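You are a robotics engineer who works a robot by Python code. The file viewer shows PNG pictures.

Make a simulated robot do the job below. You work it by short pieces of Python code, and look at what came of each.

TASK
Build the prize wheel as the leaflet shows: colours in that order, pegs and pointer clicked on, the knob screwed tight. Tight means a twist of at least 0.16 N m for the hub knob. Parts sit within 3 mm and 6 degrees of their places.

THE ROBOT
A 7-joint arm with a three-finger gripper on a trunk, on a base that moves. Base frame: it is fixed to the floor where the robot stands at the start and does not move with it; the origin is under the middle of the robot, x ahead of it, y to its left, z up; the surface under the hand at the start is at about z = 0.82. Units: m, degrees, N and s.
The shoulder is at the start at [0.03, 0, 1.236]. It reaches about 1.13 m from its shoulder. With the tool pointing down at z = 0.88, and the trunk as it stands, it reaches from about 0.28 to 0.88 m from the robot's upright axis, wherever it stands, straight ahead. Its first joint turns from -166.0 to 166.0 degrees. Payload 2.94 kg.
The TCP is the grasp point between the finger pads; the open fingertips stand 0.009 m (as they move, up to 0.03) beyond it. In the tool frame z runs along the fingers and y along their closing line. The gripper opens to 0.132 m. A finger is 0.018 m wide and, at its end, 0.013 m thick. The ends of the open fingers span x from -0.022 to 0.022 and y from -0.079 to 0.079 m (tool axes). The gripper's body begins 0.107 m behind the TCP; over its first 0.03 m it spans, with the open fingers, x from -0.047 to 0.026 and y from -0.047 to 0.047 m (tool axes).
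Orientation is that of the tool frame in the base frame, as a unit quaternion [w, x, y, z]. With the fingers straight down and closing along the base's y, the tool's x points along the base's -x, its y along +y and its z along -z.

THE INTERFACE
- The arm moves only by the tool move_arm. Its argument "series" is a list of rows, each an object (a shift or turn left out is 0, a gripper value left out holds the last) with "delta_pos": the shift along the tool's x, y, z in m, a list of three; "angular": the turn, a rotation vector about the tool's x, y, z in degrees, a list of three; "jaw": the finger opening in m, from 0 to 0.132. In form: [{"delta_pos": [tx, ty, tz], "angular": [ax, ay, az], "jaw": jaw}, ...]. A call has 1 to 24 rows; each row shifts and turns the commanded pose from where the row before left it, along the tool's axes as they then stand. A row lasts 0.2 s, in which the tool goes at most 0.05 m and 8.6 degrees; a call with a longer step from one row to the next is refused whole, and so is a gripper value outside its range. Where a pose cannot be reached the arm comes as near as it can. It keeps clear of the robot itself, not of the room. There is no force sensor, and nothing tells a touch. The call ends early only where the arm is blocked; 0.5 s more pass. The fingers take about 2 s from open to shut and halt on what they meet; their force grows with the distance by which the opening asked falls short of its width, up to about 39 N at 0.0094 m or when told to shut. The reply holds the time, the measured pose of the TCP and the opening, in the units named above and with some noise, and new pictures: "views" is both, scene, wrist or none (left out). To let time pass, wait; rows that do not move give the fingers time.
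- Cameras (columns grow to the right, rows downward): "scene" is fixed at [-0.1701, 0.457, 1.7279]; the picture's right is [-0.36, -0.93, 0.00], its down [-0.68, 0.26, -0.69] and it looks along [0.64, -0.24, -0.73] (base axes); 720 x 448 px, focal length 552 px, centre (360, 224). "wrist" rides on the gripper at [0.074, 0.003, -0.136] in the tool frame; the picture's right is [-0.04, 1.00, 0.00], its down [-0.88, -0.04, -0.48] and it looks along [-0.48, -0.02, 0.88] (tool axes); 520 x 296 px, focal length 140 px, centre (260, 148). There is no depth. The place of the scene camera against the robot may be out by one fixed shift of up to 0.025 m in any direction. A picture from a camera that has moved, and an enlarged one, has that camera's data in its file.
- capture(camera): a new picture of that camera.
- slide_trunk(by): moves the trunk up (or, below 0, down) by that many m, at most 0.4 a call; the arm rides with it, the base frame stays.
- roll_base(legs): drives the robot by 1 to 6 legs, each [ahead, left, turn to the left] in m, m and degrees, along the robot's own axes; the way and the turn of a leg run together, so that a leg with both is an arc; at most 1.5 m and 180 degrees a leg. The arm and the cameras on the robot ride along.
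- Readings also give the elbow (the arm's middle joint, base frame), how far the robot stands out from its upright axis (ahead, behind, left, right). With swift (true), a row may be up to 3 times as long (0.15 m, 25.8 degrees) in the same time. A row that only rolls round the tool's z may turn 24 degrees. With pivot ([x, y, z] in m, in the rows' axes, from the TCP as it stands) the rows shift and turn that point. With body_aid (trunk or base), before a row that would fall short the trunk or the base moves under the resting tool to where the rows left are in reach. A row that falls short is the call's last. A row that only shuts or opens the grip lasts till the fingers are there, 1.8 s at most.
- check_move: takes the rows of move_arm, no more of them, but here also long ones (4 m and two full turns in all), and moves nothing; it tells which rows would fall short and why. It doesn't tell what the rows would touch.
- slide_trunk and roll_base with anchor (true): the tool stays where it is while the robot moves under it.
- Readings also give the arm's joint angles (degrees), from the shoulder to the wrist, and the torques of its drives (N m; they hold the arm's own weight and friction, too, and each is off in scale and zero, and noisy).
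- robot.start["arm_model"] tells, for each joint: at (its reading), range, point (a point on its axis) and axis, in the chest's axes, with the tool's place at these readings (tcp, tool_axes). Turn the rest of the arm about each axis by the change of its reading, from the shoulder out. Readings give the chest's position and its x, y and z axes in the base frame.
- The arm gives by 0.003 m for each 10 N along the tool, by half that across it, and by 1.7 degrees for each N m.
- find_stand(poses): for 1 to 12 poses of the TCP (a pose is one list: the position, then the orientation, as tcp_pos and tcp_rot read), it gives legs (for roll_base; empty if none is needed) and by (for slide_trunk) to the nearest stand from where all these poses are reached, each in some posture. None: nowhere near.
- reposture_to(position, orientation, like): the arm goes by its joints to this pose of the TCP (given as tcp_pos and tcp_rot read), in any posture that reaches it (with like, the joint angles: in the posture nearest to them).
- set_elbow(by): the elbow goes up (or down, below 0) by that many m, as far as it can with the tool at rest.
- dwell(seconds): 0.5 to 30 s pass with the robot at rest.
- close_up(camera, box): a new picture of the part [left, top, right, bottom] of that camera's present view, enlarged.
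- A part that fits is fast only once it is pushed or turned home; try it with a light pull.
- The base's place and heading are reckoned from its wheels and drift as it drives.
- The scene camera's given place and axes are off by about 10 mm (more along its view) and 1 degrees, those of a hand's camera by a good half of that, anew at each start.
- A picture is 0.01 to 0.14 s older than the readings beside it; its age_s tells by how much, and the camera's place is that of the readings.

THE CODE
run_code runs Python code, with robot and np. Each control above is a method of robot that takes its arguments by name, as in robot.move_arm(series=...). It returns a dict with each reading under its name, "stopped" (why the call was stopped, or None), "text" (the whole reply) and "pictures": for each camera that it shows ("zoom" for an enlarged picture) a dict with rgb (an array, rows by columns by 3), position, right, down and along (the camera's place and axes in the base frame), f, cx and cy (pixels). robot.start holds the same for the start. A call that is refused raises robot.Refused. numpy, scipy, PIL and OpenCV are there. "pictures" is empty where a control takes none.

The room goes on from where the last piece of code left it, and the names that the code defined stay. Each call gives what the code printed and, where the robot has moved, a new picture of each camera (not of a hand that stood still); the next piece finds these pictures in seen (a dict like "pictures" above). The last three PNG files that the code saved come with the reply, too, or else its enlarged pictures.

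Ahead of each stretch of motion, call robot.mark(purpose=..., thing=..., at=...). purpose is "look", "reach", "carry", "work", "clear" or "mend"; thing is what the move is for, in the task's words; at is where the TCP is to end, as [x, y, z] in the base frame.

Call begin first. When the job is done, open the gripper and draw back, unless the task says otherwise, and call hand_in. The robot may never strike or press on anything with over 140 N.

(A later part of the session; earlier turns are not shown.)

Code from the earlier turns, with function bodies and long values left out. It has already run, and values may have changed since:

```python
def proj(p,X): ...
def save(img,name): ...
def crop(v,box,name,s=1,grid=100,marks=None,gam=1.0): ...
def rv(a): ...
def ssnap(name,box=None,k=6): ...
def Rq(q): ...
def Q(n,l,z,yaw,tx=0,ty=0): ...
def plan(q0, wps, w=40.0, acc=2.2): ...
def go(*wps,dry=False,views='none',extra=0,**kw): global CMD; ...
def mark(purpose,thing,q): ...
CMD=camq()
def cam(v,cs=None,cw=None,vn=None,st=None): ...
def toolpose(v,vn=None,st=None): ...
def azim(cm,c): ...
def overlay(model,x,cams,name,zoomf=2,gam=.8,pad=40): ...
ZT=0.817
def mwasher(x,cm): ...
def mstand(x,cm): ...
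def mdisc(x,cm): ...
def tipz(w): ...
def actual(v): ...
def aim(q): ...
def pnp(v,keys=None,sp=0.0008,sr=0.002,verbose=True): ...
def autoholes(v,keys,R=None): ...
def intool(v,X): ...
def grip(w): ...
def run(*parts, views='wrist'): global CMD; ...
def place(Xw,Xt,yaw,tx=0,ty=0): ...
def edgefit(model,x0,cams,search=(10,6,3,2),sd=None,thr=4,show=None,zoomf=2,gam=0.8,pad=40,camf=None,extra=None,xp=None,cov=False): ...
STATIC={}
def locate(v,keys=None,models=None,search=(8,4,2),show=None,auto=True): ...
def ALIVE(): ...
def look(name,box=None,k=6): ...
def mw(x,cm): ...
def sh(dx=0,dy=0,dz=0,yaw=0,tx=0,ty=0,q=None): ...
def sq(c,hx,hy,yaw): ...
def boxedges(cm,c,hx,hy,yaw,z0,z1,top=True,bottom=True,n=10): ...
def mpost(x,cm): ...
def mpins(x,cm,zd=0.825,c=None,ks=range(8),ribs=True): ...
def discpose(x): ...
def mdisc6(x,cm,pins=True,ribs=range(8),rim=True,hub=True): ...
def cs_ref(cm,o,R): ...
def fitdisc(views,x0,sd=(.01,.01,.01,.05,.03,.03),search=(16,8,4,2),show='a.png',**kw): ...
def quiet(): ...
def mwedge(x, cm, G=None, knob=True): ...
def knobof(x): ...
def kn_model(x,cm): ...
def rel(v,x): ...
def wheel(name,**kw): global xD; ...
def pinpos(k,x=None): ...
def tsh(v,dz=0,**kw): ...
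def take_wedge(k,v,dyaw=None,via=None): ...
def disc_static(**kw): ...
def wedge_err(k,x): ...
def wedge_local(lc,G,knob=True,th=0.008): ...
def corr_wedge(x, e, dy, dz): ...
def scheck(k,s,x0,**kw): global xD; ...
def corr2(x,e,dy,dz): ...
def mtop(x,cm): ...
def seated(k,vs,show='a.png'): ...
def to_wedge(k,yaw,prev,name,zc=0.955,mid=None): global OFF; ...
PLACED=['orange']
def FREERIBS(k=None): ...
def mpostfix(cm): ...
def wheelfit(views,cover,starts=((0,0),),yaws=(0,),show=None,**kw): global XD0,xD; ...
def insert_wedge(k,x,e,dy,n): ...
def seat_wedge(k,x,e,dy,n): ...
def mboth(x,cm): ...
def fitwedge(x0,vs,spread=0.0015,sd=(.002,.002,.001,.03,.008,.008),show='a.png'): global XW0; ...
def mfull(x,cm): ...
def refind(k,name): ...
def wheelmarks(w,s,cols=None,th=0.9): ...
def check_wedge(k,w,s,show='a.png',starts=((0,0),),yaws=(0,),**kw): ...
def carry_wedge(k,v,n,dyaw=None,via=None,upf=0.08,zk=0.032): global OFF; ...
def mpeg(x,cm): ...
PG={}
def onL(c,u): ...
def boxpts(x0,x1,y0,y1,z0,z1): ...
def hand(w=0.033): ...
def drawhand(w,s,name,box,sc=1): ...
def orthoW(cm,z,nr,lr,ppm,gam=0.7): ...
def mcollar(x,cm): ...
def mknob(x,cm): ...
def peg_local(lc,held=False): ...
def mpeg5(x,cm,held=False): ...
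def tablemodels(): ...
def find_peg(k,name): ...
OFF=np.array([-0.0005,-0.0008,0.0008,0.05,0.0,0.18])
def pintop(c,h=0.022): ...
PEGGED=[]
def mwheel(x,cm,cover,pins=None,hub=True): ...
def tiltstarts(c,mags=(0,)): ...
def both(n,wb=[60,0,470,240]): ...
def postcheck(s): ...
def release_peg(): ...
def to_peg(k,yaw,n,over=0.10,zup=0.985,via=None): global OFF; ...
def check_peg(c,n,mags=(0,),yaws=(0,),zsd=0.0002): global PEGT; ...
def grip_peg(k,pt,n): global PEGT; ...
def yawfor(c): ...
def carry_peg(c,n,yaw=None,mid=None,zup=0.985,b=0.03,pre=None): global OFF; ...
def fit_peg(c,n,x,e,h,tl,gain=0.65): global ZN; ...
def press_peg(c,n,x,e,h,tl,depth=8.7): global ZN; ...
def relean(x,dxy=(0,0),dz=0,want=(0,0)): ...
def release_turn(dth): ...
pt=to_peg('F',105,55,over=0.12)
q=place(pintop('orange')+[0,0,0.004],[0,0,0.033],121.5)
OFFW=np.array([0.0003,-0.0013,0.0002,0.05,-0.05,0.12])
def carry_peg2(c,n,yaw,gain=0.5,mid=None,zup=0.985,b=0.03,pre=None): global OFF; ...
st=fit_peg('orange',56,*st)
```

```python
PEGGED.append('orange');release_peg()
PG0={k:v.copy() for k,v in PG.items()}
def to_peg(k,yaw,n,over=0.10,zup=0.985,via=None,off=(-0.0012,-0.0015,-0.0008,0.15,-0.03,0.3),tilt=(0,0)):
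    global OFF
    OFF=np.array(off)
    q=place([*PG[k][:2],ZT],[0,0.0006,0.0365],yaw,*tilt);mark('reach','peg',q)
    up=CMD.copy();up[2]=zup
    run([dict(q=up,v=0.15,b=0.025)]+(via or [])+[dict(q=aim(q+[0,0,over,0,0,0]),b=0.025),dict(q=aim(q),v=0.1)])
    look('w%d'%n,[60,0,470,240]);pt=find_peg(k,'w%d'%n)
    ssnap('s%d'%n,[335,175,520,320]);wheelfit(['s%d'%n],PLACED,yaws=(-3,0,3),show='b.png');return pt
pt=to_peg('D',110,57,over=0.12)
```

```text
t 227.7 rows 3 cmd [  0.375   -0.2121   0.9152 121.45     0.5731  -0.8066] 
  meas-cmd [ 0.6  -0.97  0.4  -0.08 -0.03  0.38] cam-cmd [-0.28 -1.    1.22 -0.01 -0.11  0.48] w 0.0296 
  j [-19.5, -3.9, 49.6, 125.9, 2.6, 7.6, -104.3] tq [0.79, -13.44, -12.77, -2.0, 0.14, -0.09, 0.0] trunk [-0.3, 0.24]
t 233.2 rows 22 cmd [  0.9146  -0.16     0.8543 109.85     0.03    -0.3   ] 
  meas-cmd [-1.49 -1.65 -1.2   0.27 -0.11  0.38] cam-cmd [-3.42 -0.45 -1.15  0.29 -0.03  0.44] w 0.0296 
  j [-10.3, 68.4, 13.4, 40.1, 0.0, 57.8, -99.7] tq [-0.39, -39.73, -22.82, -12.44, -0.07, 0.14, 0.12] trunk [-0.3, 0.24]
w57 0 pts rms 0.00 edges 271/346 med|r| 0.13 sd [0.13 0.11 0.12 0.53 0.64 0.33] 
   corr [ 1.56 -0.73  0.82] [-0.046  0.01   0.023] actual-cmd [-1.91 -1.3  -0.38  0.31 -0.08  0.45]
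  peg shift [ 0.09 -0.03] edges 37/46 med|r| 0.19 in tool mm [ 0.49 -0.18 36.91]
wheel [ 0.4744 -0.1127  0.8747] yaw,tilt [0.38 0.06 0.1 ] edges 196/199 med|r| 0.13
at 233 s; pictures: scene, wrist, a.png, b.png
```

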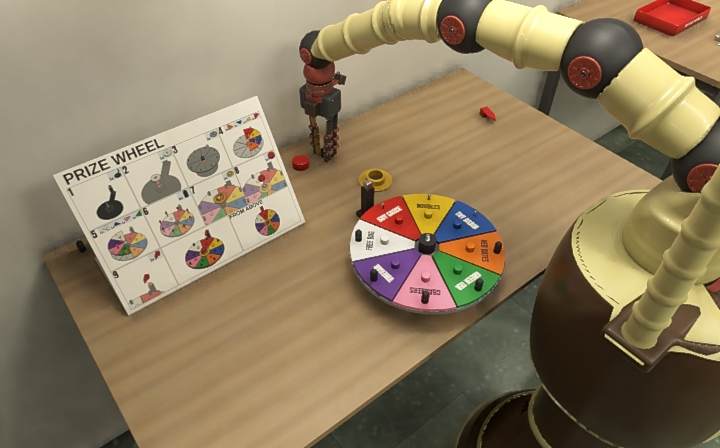

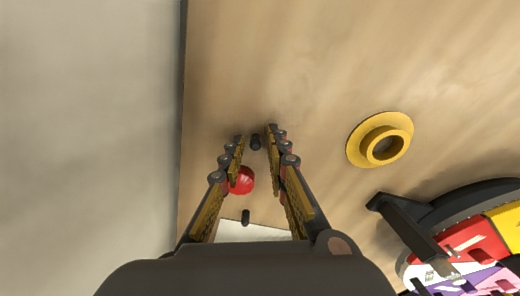

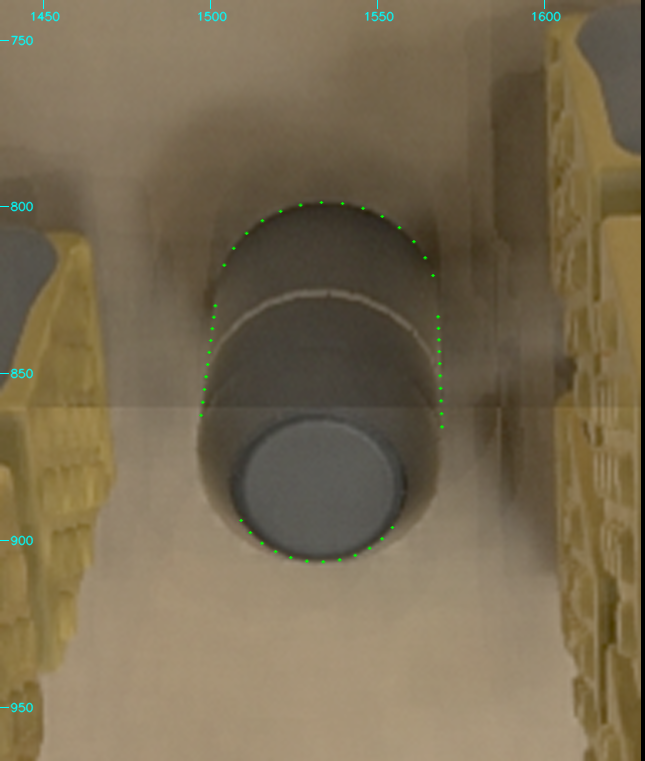

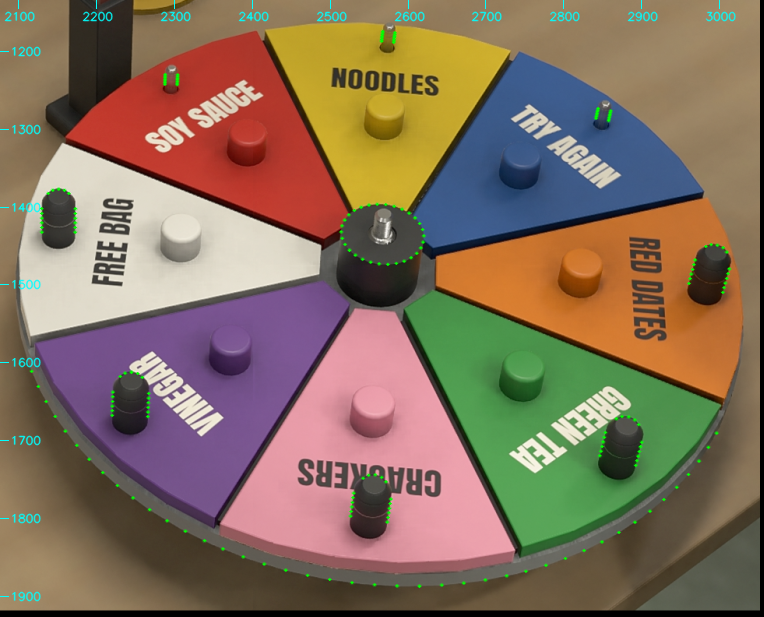

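```python
if grip_peg('D',pt,57) and np.degrees(np.hypot(*PEGT[1][:2]))<2.5:
    OFFW=np.array([0.0003,-0.0015,0.0004,0.05,-0.05,0.25])
    st=carry_peg2('blue',58,126,gain=0.8)
```

```text
t 234.4 rows 2 cmd [  0.9154  -0.1602   0.851  109.85     0.03    -0.3   ] 
  meas-cmd [-1.47 -2.14 -0.89 -0.24 -0.12  0.54] cam-cmd [-3.39 -1.41 -0.33 -0.2  -0.06  0.52] w 0.0136 
  j [-10.3, 69.1, 13.2, 39.6, 0.0, 57.9, -99.2] tq [0.05, -39.6, -22.74, -12.2, -0.18, 0.08, 0.04] trunk [-0.3, 0.24]
w57g 0 pts rms 0.00 edges 224/300 med|r| 0.12 sd [0.14 0.16 0.15 0.66 0.7  0.47] 
   corr [ 1.54 -0.28 -0.06] [-0.074  0.034  0.005] actual-cmd [-1.94 -1.87 -0.46 -0.19 -0.13  0.56]
   gripped: in tool [-0.48  0.49 33.52] [0.1 0.2] edges 19/26 med|r| 0.09
tilt [-0.1742  0.0505] peg axis then [-0.0002 -0.0008  1.    ]
t 239.2 rows 18 cmd [  0.4758  -0.2531   0.9337 125.95    -0.1242  -0.1995] 
  meas-cmd [-0.94 -1.05 -1.09 -0.34  0.03  0.27] cam-cmd [-0.24 -1.25 -2.69 -0.22  0.    0.39] w 0.0136 
  j [-8.5, 2.4, 45.1, 115.0, -0.1, 17.4, -116.8] tq [0.14, -17.13, -14.53, -5.03, -0.02, -0.04, 0.06] trunk [-0.3, 0.24]
wheel [ 0.4744 -0.1127  0.8747] yaw,tilt [0.38 0.05 0.1 ] edges 182/185 med|r| 0.13
w58 12 pts rms 0.19 edges 66/157 med|r| 0.90 sd [0.16 0.1  0.18 0.62 0.45 0.37] 
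   corr [ 2.29 -0.06  0.34] [ 0.048  0.087 -0.033] actual-cmd [ 1.88 -1.17 -2.23 -0.26  0.05  0.47]
   peg-pin mm [1.39 0.38] above wedge 15.10 wheel dips 0.05 lean [-0.34 -0.05] edges 50/52 med|r| 0.18 in tool [-0.52  0.56 33.76] [-0.4  0.1]
at 239 s; pictures: scene, wrist, b.png, a.png
```

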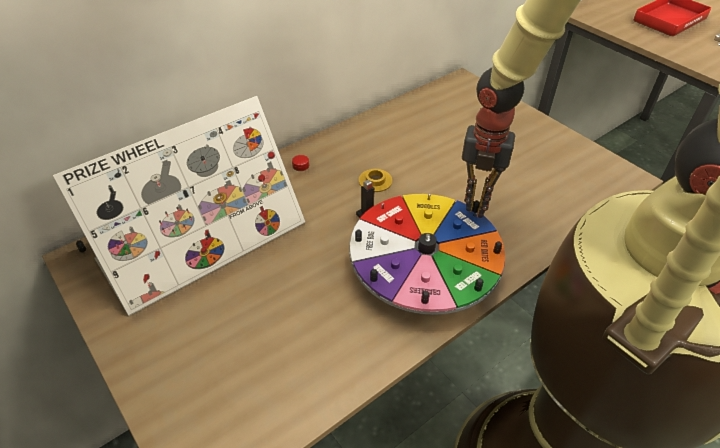

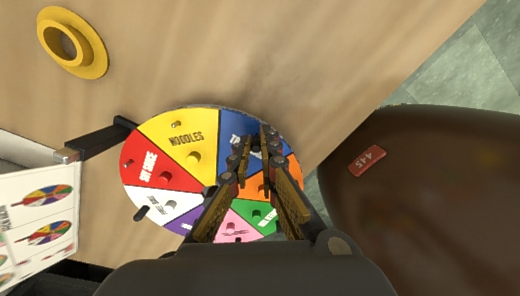

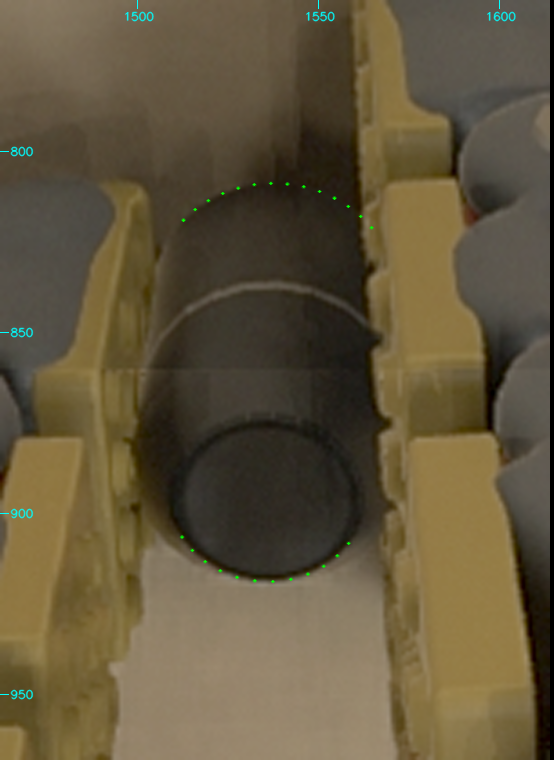

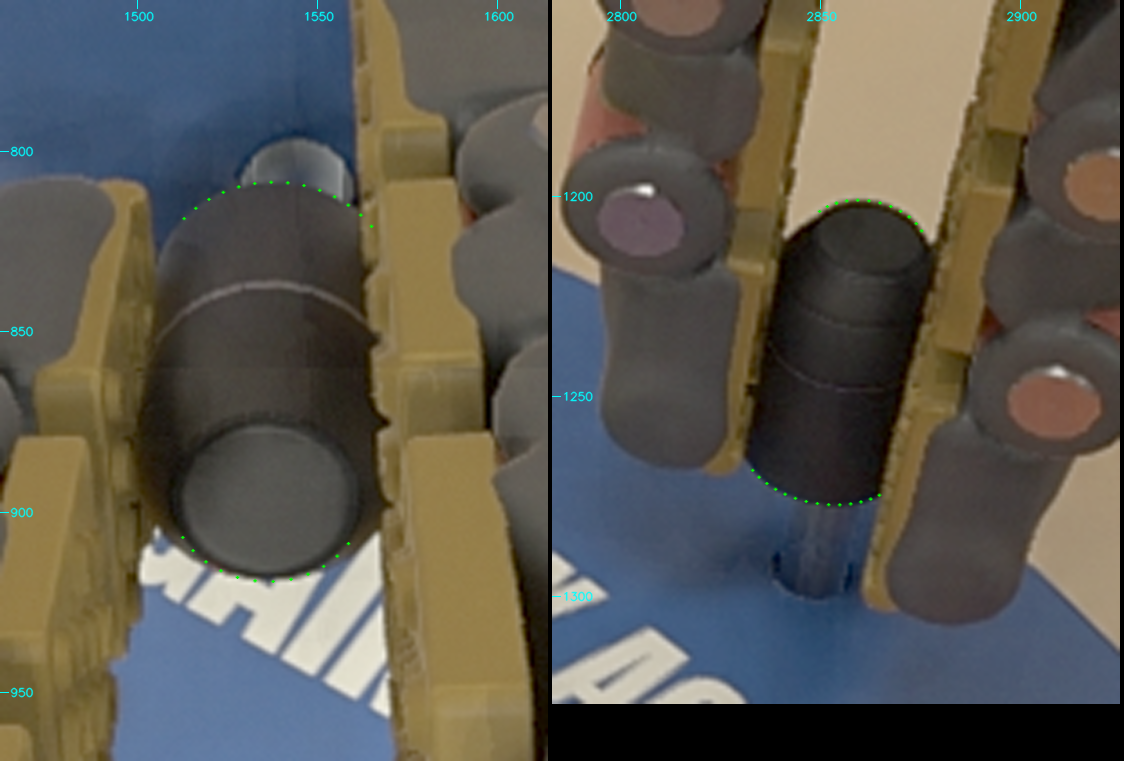

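```python
st=fit_peg('blue',58,*st,gain=0.7)
```

```text
t 239.7 rows 1 cmd [  0.4749  -0.2534   0.9337 125.95    -0.1242  -0.1995] 
  meas-cmd [-0.08 -2.11 -1.09 -0.34  0.03  0.27] cam-cmd [-1.84  0.1  -1.55 -0.25  0.09  0.32] w 0.0136 
  j [-8.4, 2.1, 45.1, 115.3, 0.0, 17.3, -117.0] tq [0.27, -16.22, -15.07, -5.64, -0.1, 0.25, 0.11] trunk [-0.3, 0.24]
wheel [ 0.4744 -0.1127  0.8747] yaw,tilt [0.38 0.05 0.1 ] edges 182/185 med|r| 0.13
w58c 12 pts rms 0.23 edges 55/157 med|r| 1.06 sd [0.16 0.1  0.18 0.63 0.46 0.38] 
   corr [ 3.29 -1.86 -0.1 ] [0.001 0.095 0.009] actual-cmd [ 1.21 -1.76 -1.58 -0.24  0.09  0.41]
   peg-pin mm [-0.2  -0.49] above wedge 15.70 wheel dips 0.05 lean [-0.34 -0.65] edges 48/52 med|r| 0.21 in tool [-0.48  0.56 33.8 ] [-0.8  0.5]
t 240.7 rows 3 cmd [  0.475   -0.2531   0.9255 125.95    -0.1242  -0.1995] 
  meas-cmd [-0.06 -1.66 -0.29 -0.34  0.03  0.27] cam-cmd [-0.82 -1.14 -0.43 -0.24  0.06  0.38] w 0.0136 
  j [-8.5, 3.0, 45.6, 114.7, 0.0, 16.5, -116.9] tq [0.37, -17.19, -14.6, -4.77, -0.05, 0.0, 0.0] trunk [-0.3, 0.24]
wheel [ 0.4744 -0.1127  0.8747] yaw,tilt [0.38 0.05 0.1 ] edges 182/185 med|r| 0.14
w58a 13 pts rms 0.22 edges 53/157 med|r| 1.07 sd [0.15 0.09 0.17 0.59 0.43 0.37] 
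   corr [ 3.06 -0.49  0.08] [ 0.009  0.064 -0.003] actual-cmd [ 2.09 -1.61 -0.29 -0.24  0.07  0.45]
   peg-pin mm [ 0.74 -0.06] above wedge 8.77 wheel dips 0.05 lean [-0.3  -0.33] edges 49/52 med|r| 0.18 in tool [-0.53  0.55 33.83] [-0.5  0.3]
t 242.1 rows 5 cmd [  0.4747  -0.2534   0.908  125.95    -0.1242  -0.1995] 
  meas-cmd [ 0.93 -1.18  3.98 -0.34  0.47  0.09] cam-cmd [-0.27 -1.01  4.87 -0.29  0.46  0.1 ] w 0.0136 
  j [-8.0, 5.7, 44.8, 115.1, 1.8, 14.2, -119.3] tq [2.09, -12.66, -10.57, -3.35, -0.67, -0.05, 0.19] trunk [-0.3, 0.24]
wheel [ 0.4746 -0.112   0.8755] yaw,tilt [0.12 1.72 0.1 ] edges 183/185 med|r| 0.18
w58p 12 pts rms 0.17 edges 51/157 med|r| 1.05 sd [0.12 0.08 0.13 0.54 0.4  0.31] 
   corr [ 1.93 -0.17  0.14] [0.005 0.12  0.085] actual-cmd [ 1.29 -1.23  5.1  -0.2   0.46  0.22]
   peg-pin mm [ 0.3 -0.3] above wedge 0.01 wheel dips 1.73 lean [-0.08 -0.06] edges 48/52 med|r| 0.13 in tool [-0.55  0.58 33.85] [-0.4 -0.2]
t 243.2 rows 3 cmd [  0.4747  -0.2534   0.9219 125.95    -0.1242  -0.1995] 
  meas-cmd [ 0.12 -0.4  -1.62 -0.09 -0.04  0.17] cam-cmd [-0.55 -0.54  0.52 -0.07 -0.16  0.27] w 0.0136 
  j [-8.5, 4.6, 44.2, 115.7, -0.6, 15.2, -116.7] tq [1.42, -18.67, -15.03, -4.01, -0.37, 0.27, 0.06] trunk [-0.3, 0.24]
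wheel [ 0.4748 -0.1128  0.8752] yaw,tilt [ 0.15 -1.39  0.28] edges 182/185 med|r| 0.12
w58q 14 pts rms 0.19 edges 38/157 med|r| 1.24 sd [0.12 0.08 0.13 0.47 0.38 0.3 ] 
   corr [ 2.49 -0.77 -1.82] [0.021 0.048 0.091] actual-cmd [ 1.73 -1.32 -1.24  0.03 -0.14  0.31]
   peg-pin mm [ 0.35 -0.28] above wedge 0.05 wheel dips -1.39 lean [-0.78 -0.  ] edges 47/52 med|r| 0.14 in tool [-0.63  0.51 33.99] [-0.5 -0.2]
HOLDS
at 243 s; pictures: scene, wrist, a.png
```

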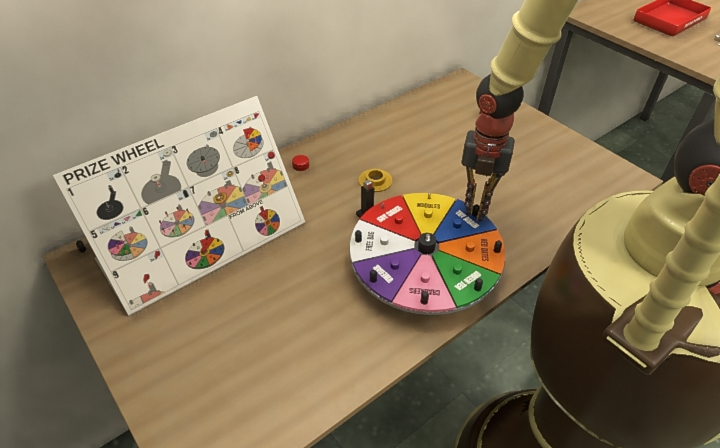

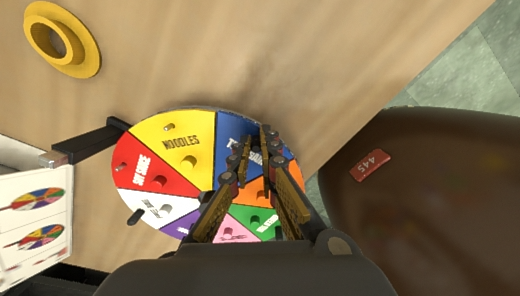

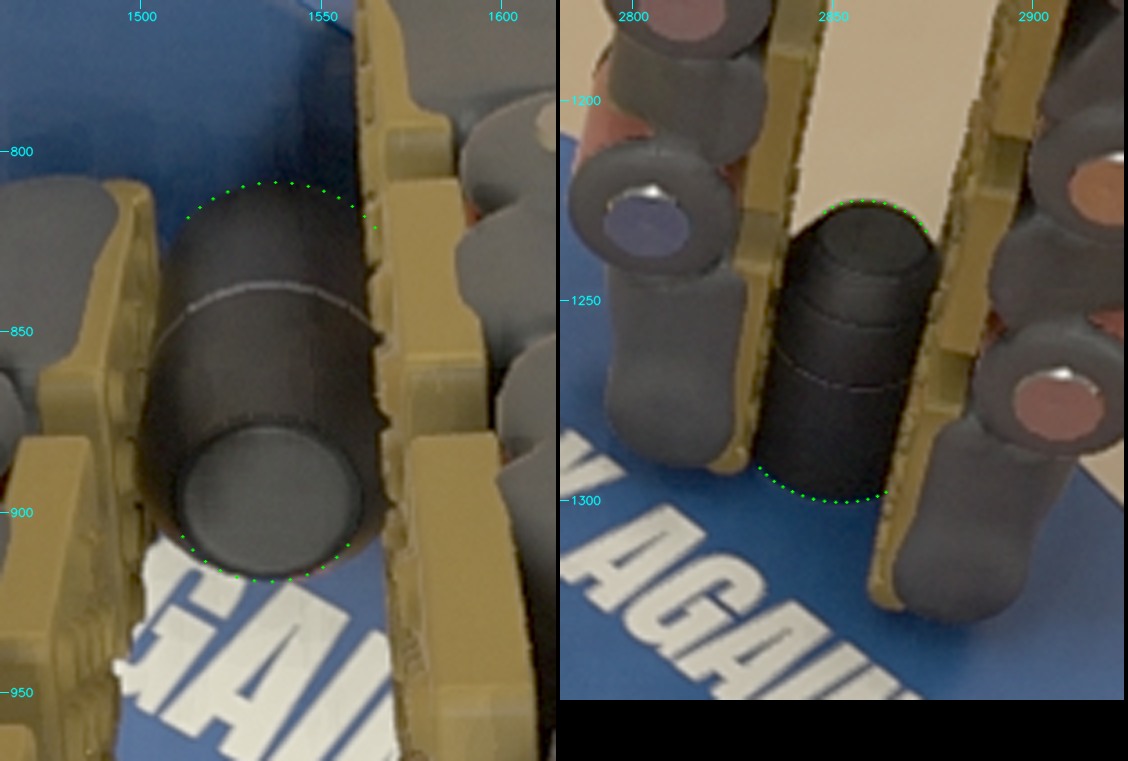

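```python
PEGGED.append('blue')
def leaf(x,cm):
    a=np.array([0.737,0.016,0.822]);b=np.array([0.887,0.016,1.082]);c=np.array([0.887,0.435,1.082]);d=np.array([0.737,0.435,0.822]);e=np.array([0.929,0.016,0.822]);f=np.array([0.929,0.435,0.822])
    return [np.linspace(p,q,25) for p,q in((a,b),(b,c),(c,d),(d,a),(a,e),(e,f))]
ssnap('sx',[30,80,330,330],4)
ims=[]
for v in ['w51','w57','w58']:
    cm=cam(v);uv=proj(cm,np.concatenate(leaf(0,cm)));fr=(np.concatenate(leaf(0,cm))-cm['position'])@cm['along']>0.02
    H,W=cm['rgb'].shape[:2];print(v,H,W)
    ims.append(crop(cm,[300,700,2100,1500],None,0.8,marks=uv[fr],gam=.8))
save(np.vstack(ims[:2]),'a.png')
cm=cam('sx');crop(cm,[120,320,1320,1320],'b.png',1,marks=proj(cm,np.concatenate(leaf(0,cm))));quiet()
```

```text
w51 1776 3120
w57 1776 3120
w58 1776 3120
at 243 s; pictures: a.png, b.png
```

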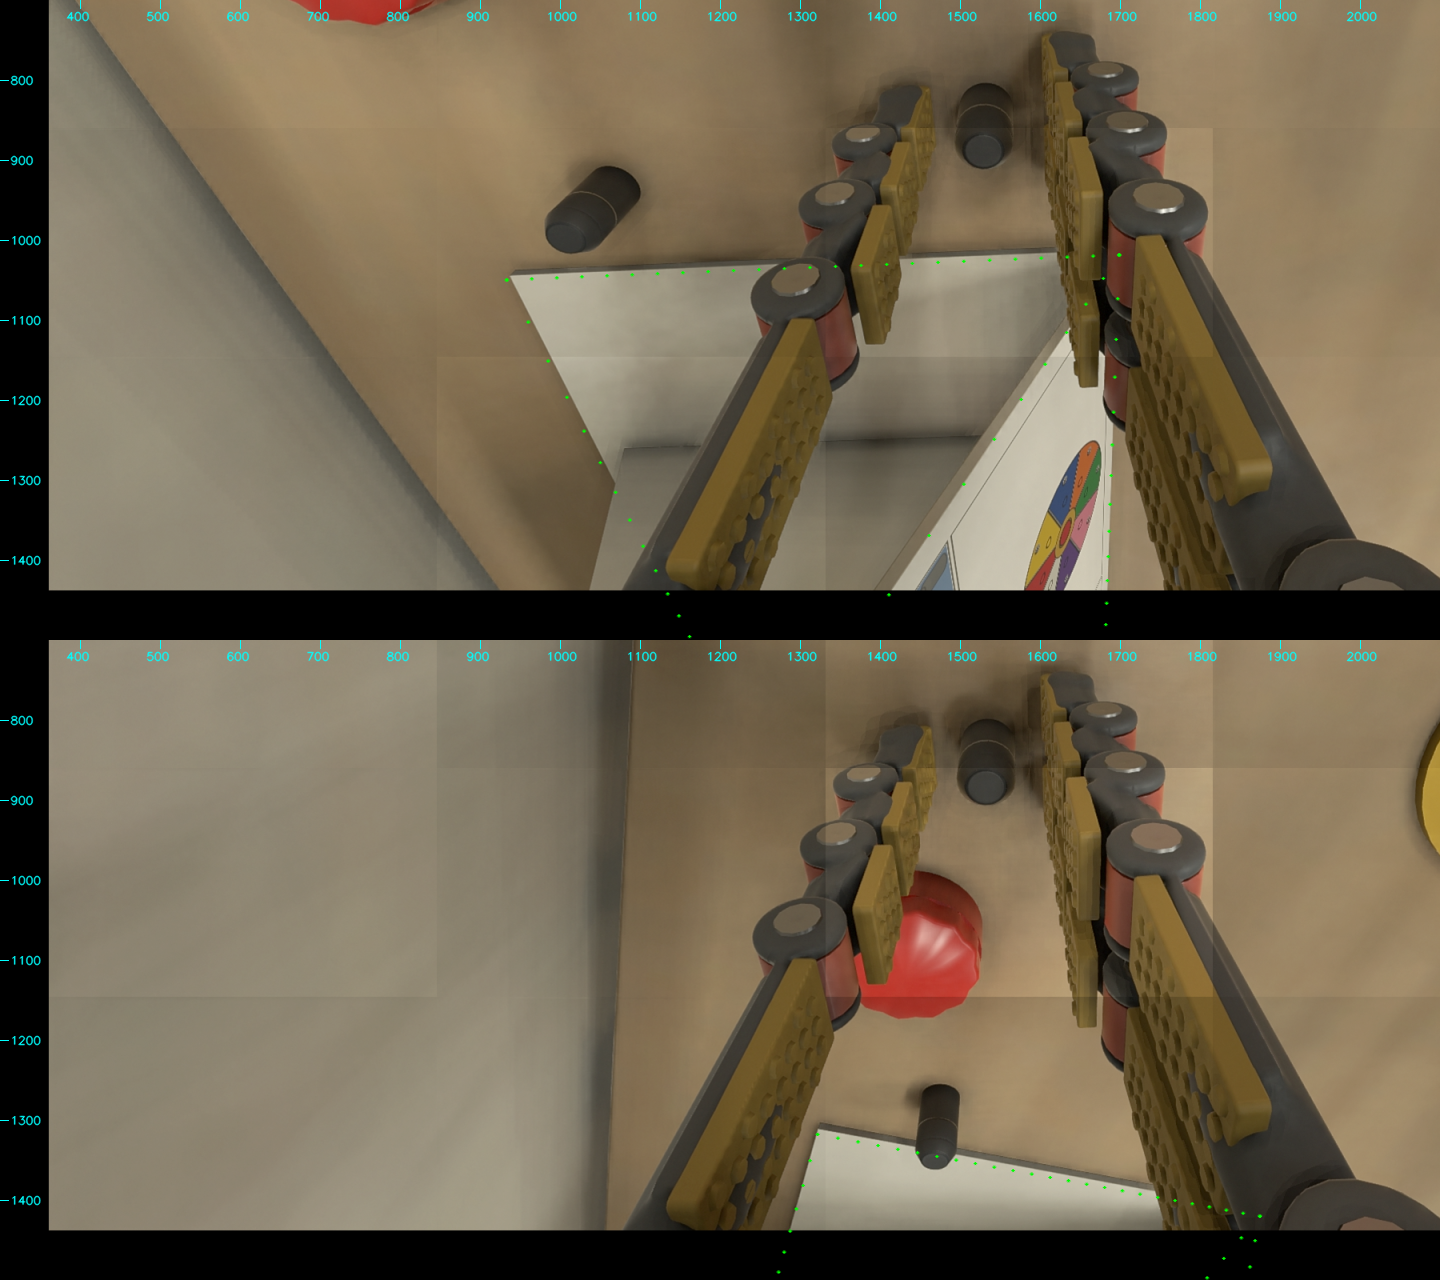

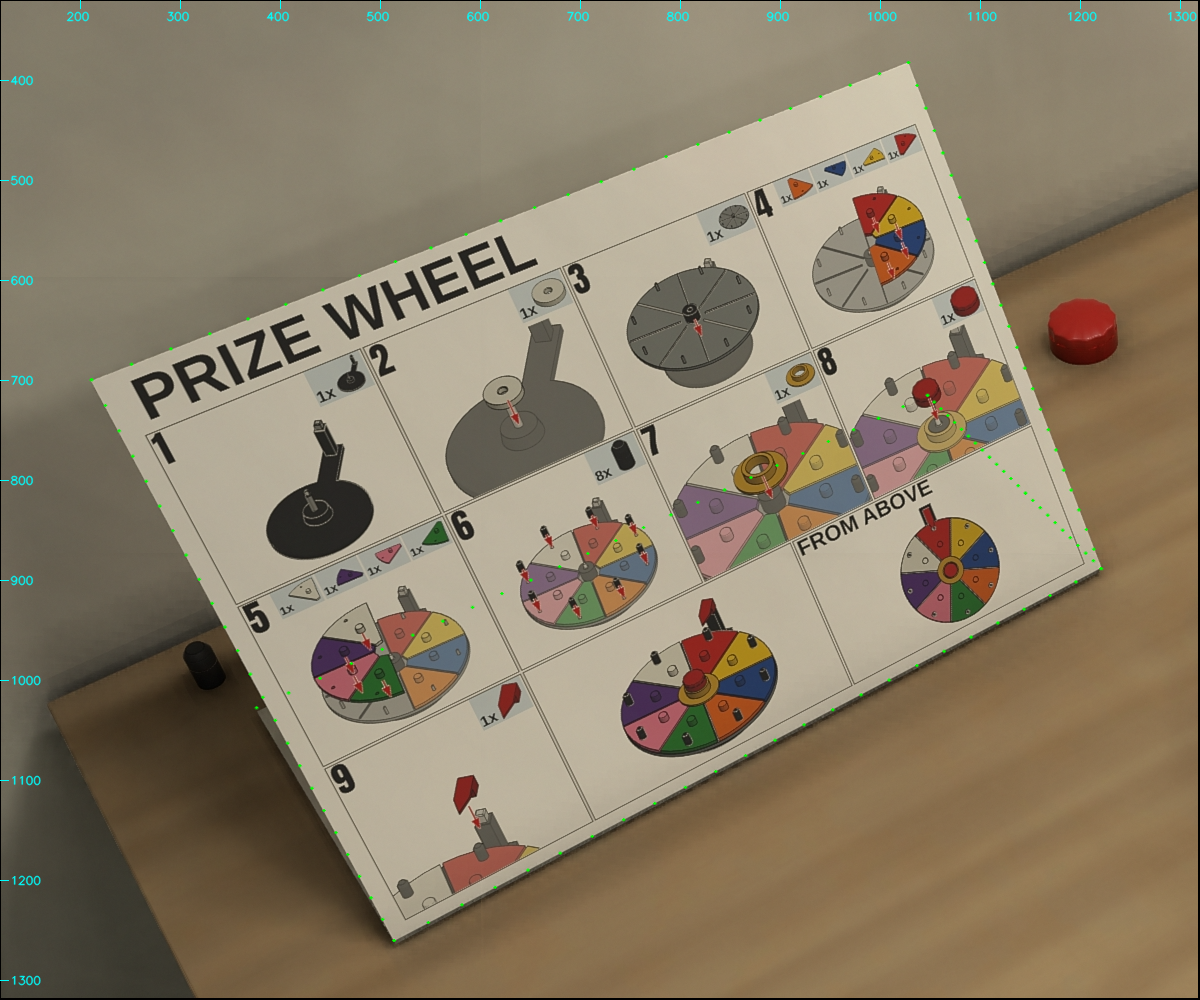

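```python
def handpts():
    P=[]
    def box(x0,x1,y0,y1,z0,z1,st=0.006):
        g=np.stack(np.meshgrid(*[np.linspace(a,b,max(2,int((b-a)/st)+1)) for a,b in((x0,x1),(y0,y1),(z0,z1))]),-1).reshape(-1,3);P.append(g)
    box(-.022,.022,-.04,.04,-.107,.031);box(-.026,.026,-.047,.047,-.175,-.107);box(-.047,0,-.02,.02,-.175,-.107);box(.02,.10,-.02,.02,-.175,-.125)
    for z in np.linspace(-.175,-.32,20):
        r=0.037 if z>-.22 else 0.048
        a=np.linspace(0,2*np.pi,30);P.append(np.c_[r*np.cos(a),r*np.sin(a),np.full(30,z)])
    return np.concatenate(P)
HP=handpts()
def dleaf(X):
    a=np.array([0.737,0.013,0.822]);u=np.array([0.15,0,0.26]);L=np.linalg.norm(u);u=u/L
    d=X-a;s=np.clip(d@u,0,L);t=np.clip(d[:,1],0,0.424)
    return np.linalg.norm(d-s[:,None]*u-t[:,None]*np.array([0,1,0]),axis=1)-0.004
def clear_(Qs): return min(dleaf(q[:3]+HP@Rq(q).T).min() for q in Qs), min(1.025-(q[:3]+HP@Rq(q).T)[:,0].max() for q in Qs)
OFF=np.array([-0.0016,-0.0015,-0.0006,0.15,-0.03,0.35])
qG=place([*PG['G'][:2],ZT],[0.0025,0.0006,0.0395],90,9,0);upG=-Rq(qG)[:,2]
up=CMD.copy();up[2]=0.985
wp=[dict(q=up,v=0.15,b=0.025),dict(q=aim(qG+np.r_[0.12*upG,0,0,0]),b=0.025),dict(q=aim(qG),v=0.1)]
Qs=go(*wp,dry=True);print(qG,clear_(Qs))
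```

```text
20 rows: every row is in reach
[ 0.8881 -0.0166  0.8564 90.      9.      0.    ] (np.float64(0.00674803518917725), np.float64(0.08875804279362753))
at 243 s; pictures: scene, wrist
```

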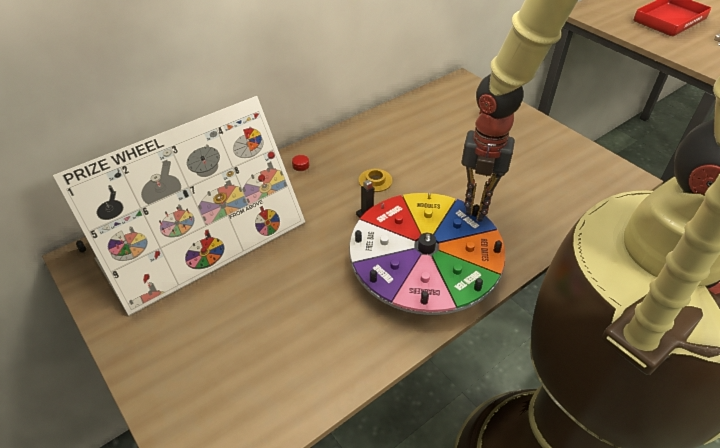

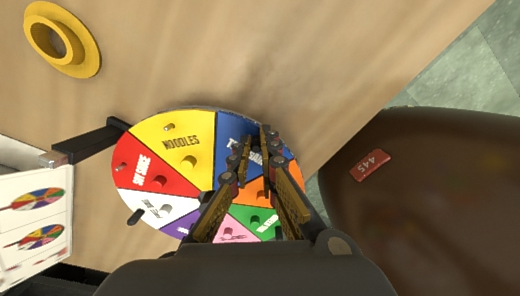

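```python
for tl_,dl in((9,0),(9,-0.015),(11,-0.012),(12,-0.01)):
    qG=place([*PG['G'][:2],ZT],[0.0025,0.0006,0.0395],90,tl_,0);upG=-Rq(qG)[:,2]
    wp=[dict(q=up,v=0.15,b=0.025),dict(q=aim(qG+np.r_[0.12*upG+[0,dl,0],0,0,0]),b=0.025),dict(q=aim(qG),v=0.1)]
    rows,Qs=plan(CMD,wp)
    D=[dleaf(q[:3]+HP@Rq(q).T) for q in Qs];print(tl_,dl,[round(d.min()*1e3) for d in D[-10:]],HP[D[-1].argmin()],HP[D[int(np.argmin([d.min() for d in D]))].argmin()])
```

```text
9 0 [62, 44, 20, 12, 8, 7, 7, 7, 7, 7] [-0.047  0.02  -0.175] [-0.047  0.02  -0.175]
9 -0.015 [71, 51, 33, 24, 18, 15, 12, 10, 8, 7] [-0.047  0.02  -0.175] [-0.047  0.02  -0.175]
11 -0.012 [73, 56, 39, 30, 24, 20, 18, 17, 15, 14] [-0.047  0.02  -0.175] [-0.047  0.02  -0.175]
12 -0.01 [73, 56, 42, 33, 27, 23, 21, 20, 18, 17] [-0.047   0.02   -0.1688] [-0.047   0.02   -0.1688]
at 243 s; pictures: none, as the robot has not moved
```

```python
release_peg()
qG=place([*PG['G'][:2],ZT],[0.003,0.0006,0.0402],90,11,0);upG=-Rq(qG)[:,2]
up=CMD.copy();up[2]=0.985
mark('reach','peg',qG)
run([dict(q=up,v=0.15,b=0.025),dict(q=aim(qG+np.r_[0.12*upG+[0,-0.012,0],0,0,0]),b=0.025),dict(q=aim(qG),v=0.09)])
look('w59',[60,0,470,240]);pt=find_peg('G','w59')
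ssnap('s59',[335,175,520,320]);wheelfit(['s59'],PLACED,yaws=(-3,0,3))
ssnap('sx',[200,20,380,200],4);crop('sx',[800,80,1520,800],'b.png',1.3)
```

```text
t 244.4 rows 3 cmd [  0.4747  -0.2534   0.9167 125.95    -0.1242  -0.1995] 
  meas-cmd [-0.06 -2.65 -1.02 -0.09 -0.13  0.24] cam-cmd [-0.56 -1.89 -0.79  0.01 -0.23  0.35] w 0.0305 
  j [-8.5, 5.2, 44.5, 115.4, -0.9, 14.8, -116.3] tq [-0.22, -16.78, -15.09, -4.7, -0.11, 0.11, 0.07] trunk [-0.3, 0.24]
t 249.8 rows 21 cmd [ 0.8897 -0.0161  0.8576 89.85   11.03   -0.35  ] 
  meas-cmd [ 1.9  -2.25 -2.93  0.06 -0.26  0.42] cam-cmd [ 0.09 -3.56 -0.8   0.2  -0.3   0.57] w 0.0305 
  j [-17.0, 69.1, 12.8, 39.9, 12.6, 55.2, -79.9] tq [0.5, -39.31, -23.33, -12.94, 0.24, 0.09, 0.08] trunk [-0.3, 0.24]
w59 0 pts rms 0.00 edges 63/300 med|r| 0.28 sd [0.19 0.19 0.17 1.16 1.16 0.74] 
   corr [ 1.06 -0.12 -1.52] [-0.003 -0.017  0.001] actual-cmd [ 1.18 -3.68 -2.33  0.21 -0.3   0.56]
  peg shift [0. 0.] edges 43/46 med|r| 0.28 in tool mm [ 0.34  3.24 38.94]
wheel [ 0.4747 -0.1129  0.8748] yaw,tilt [0.04 0.   0.08] edges 200/202 med|r| 0.14
at 250 s; pictures: scene, wrist, a.png, b.png
```

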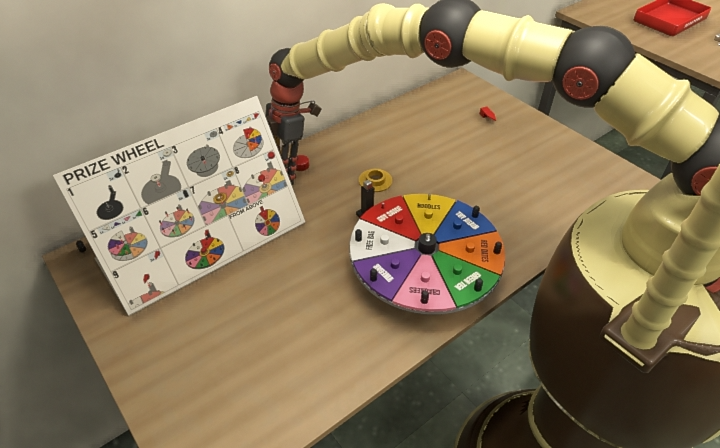

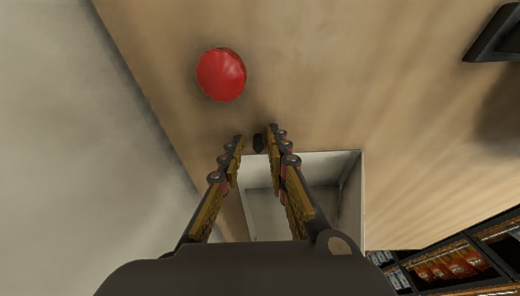

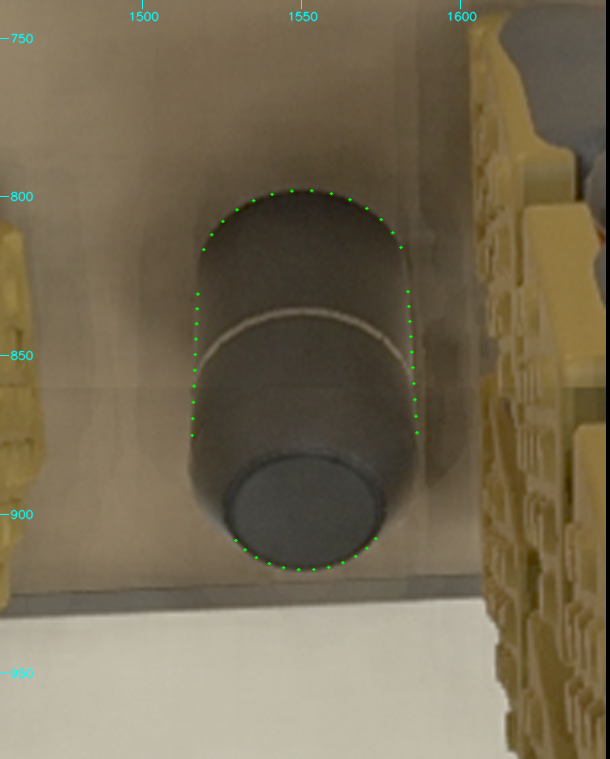

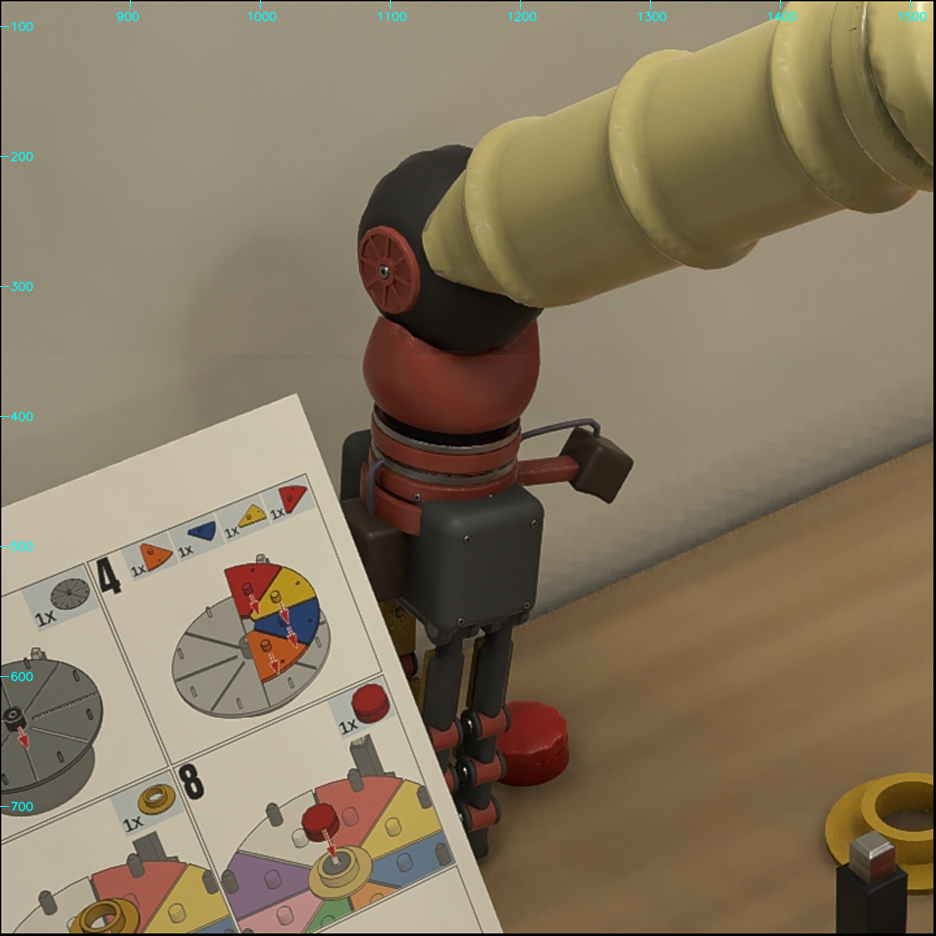

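```python
d=(pt-np.array([0.003,0.0006,0.0372]))*[0.85,0.8,1]
g=CMD.copy();g[:3]+=Rq(CMD)@d
mark('reach','peg',g)
run([dict(q=g,jaw=0.022)],0.004)
w='w59g';look(w,[60,0,470,240]);STATIC.pop('g_G',None)
locate(w,models=tablemodels(),auto=True,search=(12,6,3,2));o,R=toolpose(w)
best=None
for t0 in (0,5,11):
    x,i=edgefit(lambda x,cm:mpeg5(x,cm,True),[*PG['G'],np.radians(t0),0],[w],search=(8,4,2),sd=[.003,.003,3e-4,.1,.03],show='b.png',zoomf=4,pad=50,gam=.6)
    P_=(R.T@(x[:3]-o),R.T@rv([x[3],x[4],0])[:,2]);print(t0,x[:3],np.degrees(x[3:]).round(1),'in tool',(P_[0]*1e3).round(2),np.degrees(P_[1][:2]).round(1),i)
```

```text
t 251.0 rows 2 cmd [ 0.8876 -0.0136  0.8564 89.85   11.03   -0.35  ] 
  meas-cmd [ 1.33 -2.29 -1.95  0.15  0.13  0.28] cam-cmd [ 0.3  -1.65 -2.2   0.23 -0.    0.4 ] w 0.0143 
  j [-17.1, 68.7, 13.3, 40.5, 13.0, 54.4, -80.1] tq [-0.13, -39.86, -23.52, -12.5, 0.37, 0.12, 0.04] trunk [-0.3, 0.24]
w59g 0 pts rms 0.00 edges 21/254 med|r| 0.21 sd [0.2  0.2  0.75 1.19 1.19 1.2 ] 
   corr [ 0.84 -1.2  -0.48] [-0.011 -0.007 -0.003] actual-cmd [ 1.16 -2.88 -2.69  0.23 -0.01  0.39]
0 [ 0.8886 -0.013   0.817 ] [-0.4  0.3] in tool [ 3.64  0.15 36.64] [-11.3  -0.3] edges 24/26 med|r| 0.12
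5 [ 0.8886 -0.013   0.817 ] [-0.3  0.3] in tool [ 3.64  0.14 36.63] [-11.3  -0.3] edges 24/26 med|r| 0.10
11 [ 0.8886 -0.013   0.817 ] [-0.2  0.4] in tool [ 3.63  0.13 36.62] [-11.2  -0.4] edges 24/26 med|r| 0.08
at 251 s; pictures: scene, wrist, b.png
```

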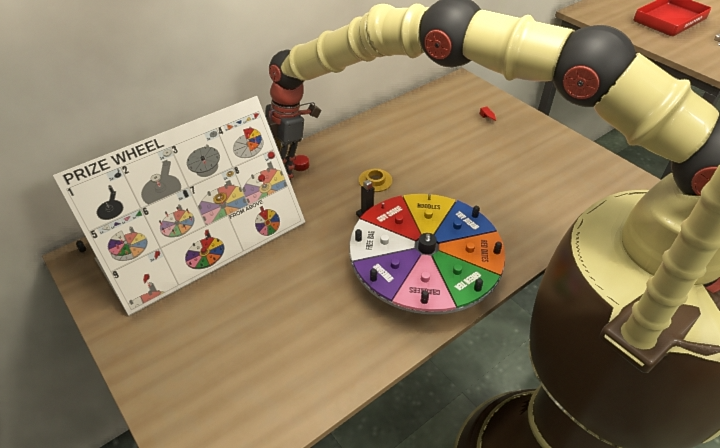

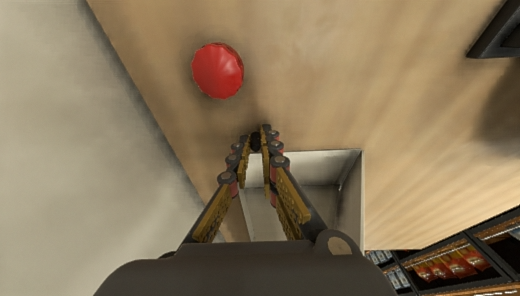

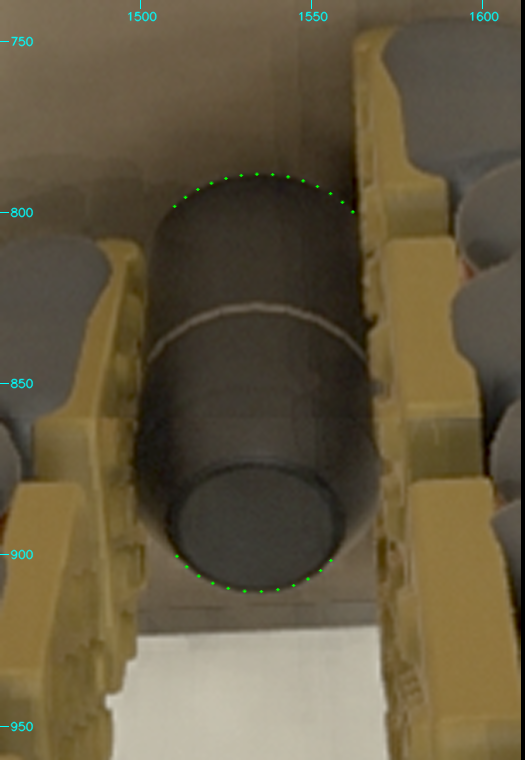

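```python
PEGT=P_
pre=[dict(q=CMD+np.r_[0.13*upG+[0,-0.014,0],0,0,0],v=0.13,b=0.025)]
OFFW=np.array([0.0008,-0.0013,-0.0003,0.0,-0.05,0.3])
st=carry_peg2('yellow',60,132.4,gain=1.0,pre=pre)
```

```text
tilt [8.4989 7.2529] peg axis then [-0.0008  0.001   1.    ]
t 254.8 rows 17 cmd [  0.5767  -0.2145   0.9375 132.4      8.5489   6.9529] 
  meas-cmd [ 0.6  -3.94 -0.95 -0.34 -0.11  0.46] cam-cmd [-1.11 -3.48 -0.32 -0.28 -0.07  0.61] w 0.0143 
  j [-5.7, 15.3, 40.0, 96.6, 16.2, 35.5, -140.1] tq [-0.27, -23.8, -17.27, -7.16, 0.3, 0.36, -0.03] trunk [-0.3, 0.24]
wheel [ 0.4747 -0.1129  0.8748] yaw,tilt [0.04 0.01 0.07] edges 186/188 med|r| 0.16
w60 12 pts rms 0.20 edges 133/174 med|r| 0.48 sd [0.13 0.12 0.13 0.48 0.47 0.39] 
   corr [ 2.8  -0.89 -0.32] [ 0.026 -0.02   0.021] actual-cmd [ 1.7  -4.34 -0.62 -0.25 -0.05  0.59]
   peg-pin mm [ 0.73 -2.94] above wedge 17.70 wheel dips 0.06 lean [0.29 0.02] edges 51/52 med|r| 0.11 in tool [ 3.57  0.04 36.62] [-11.1   0.1]
at 255 s; pictures: scene, wrist, a.png
```

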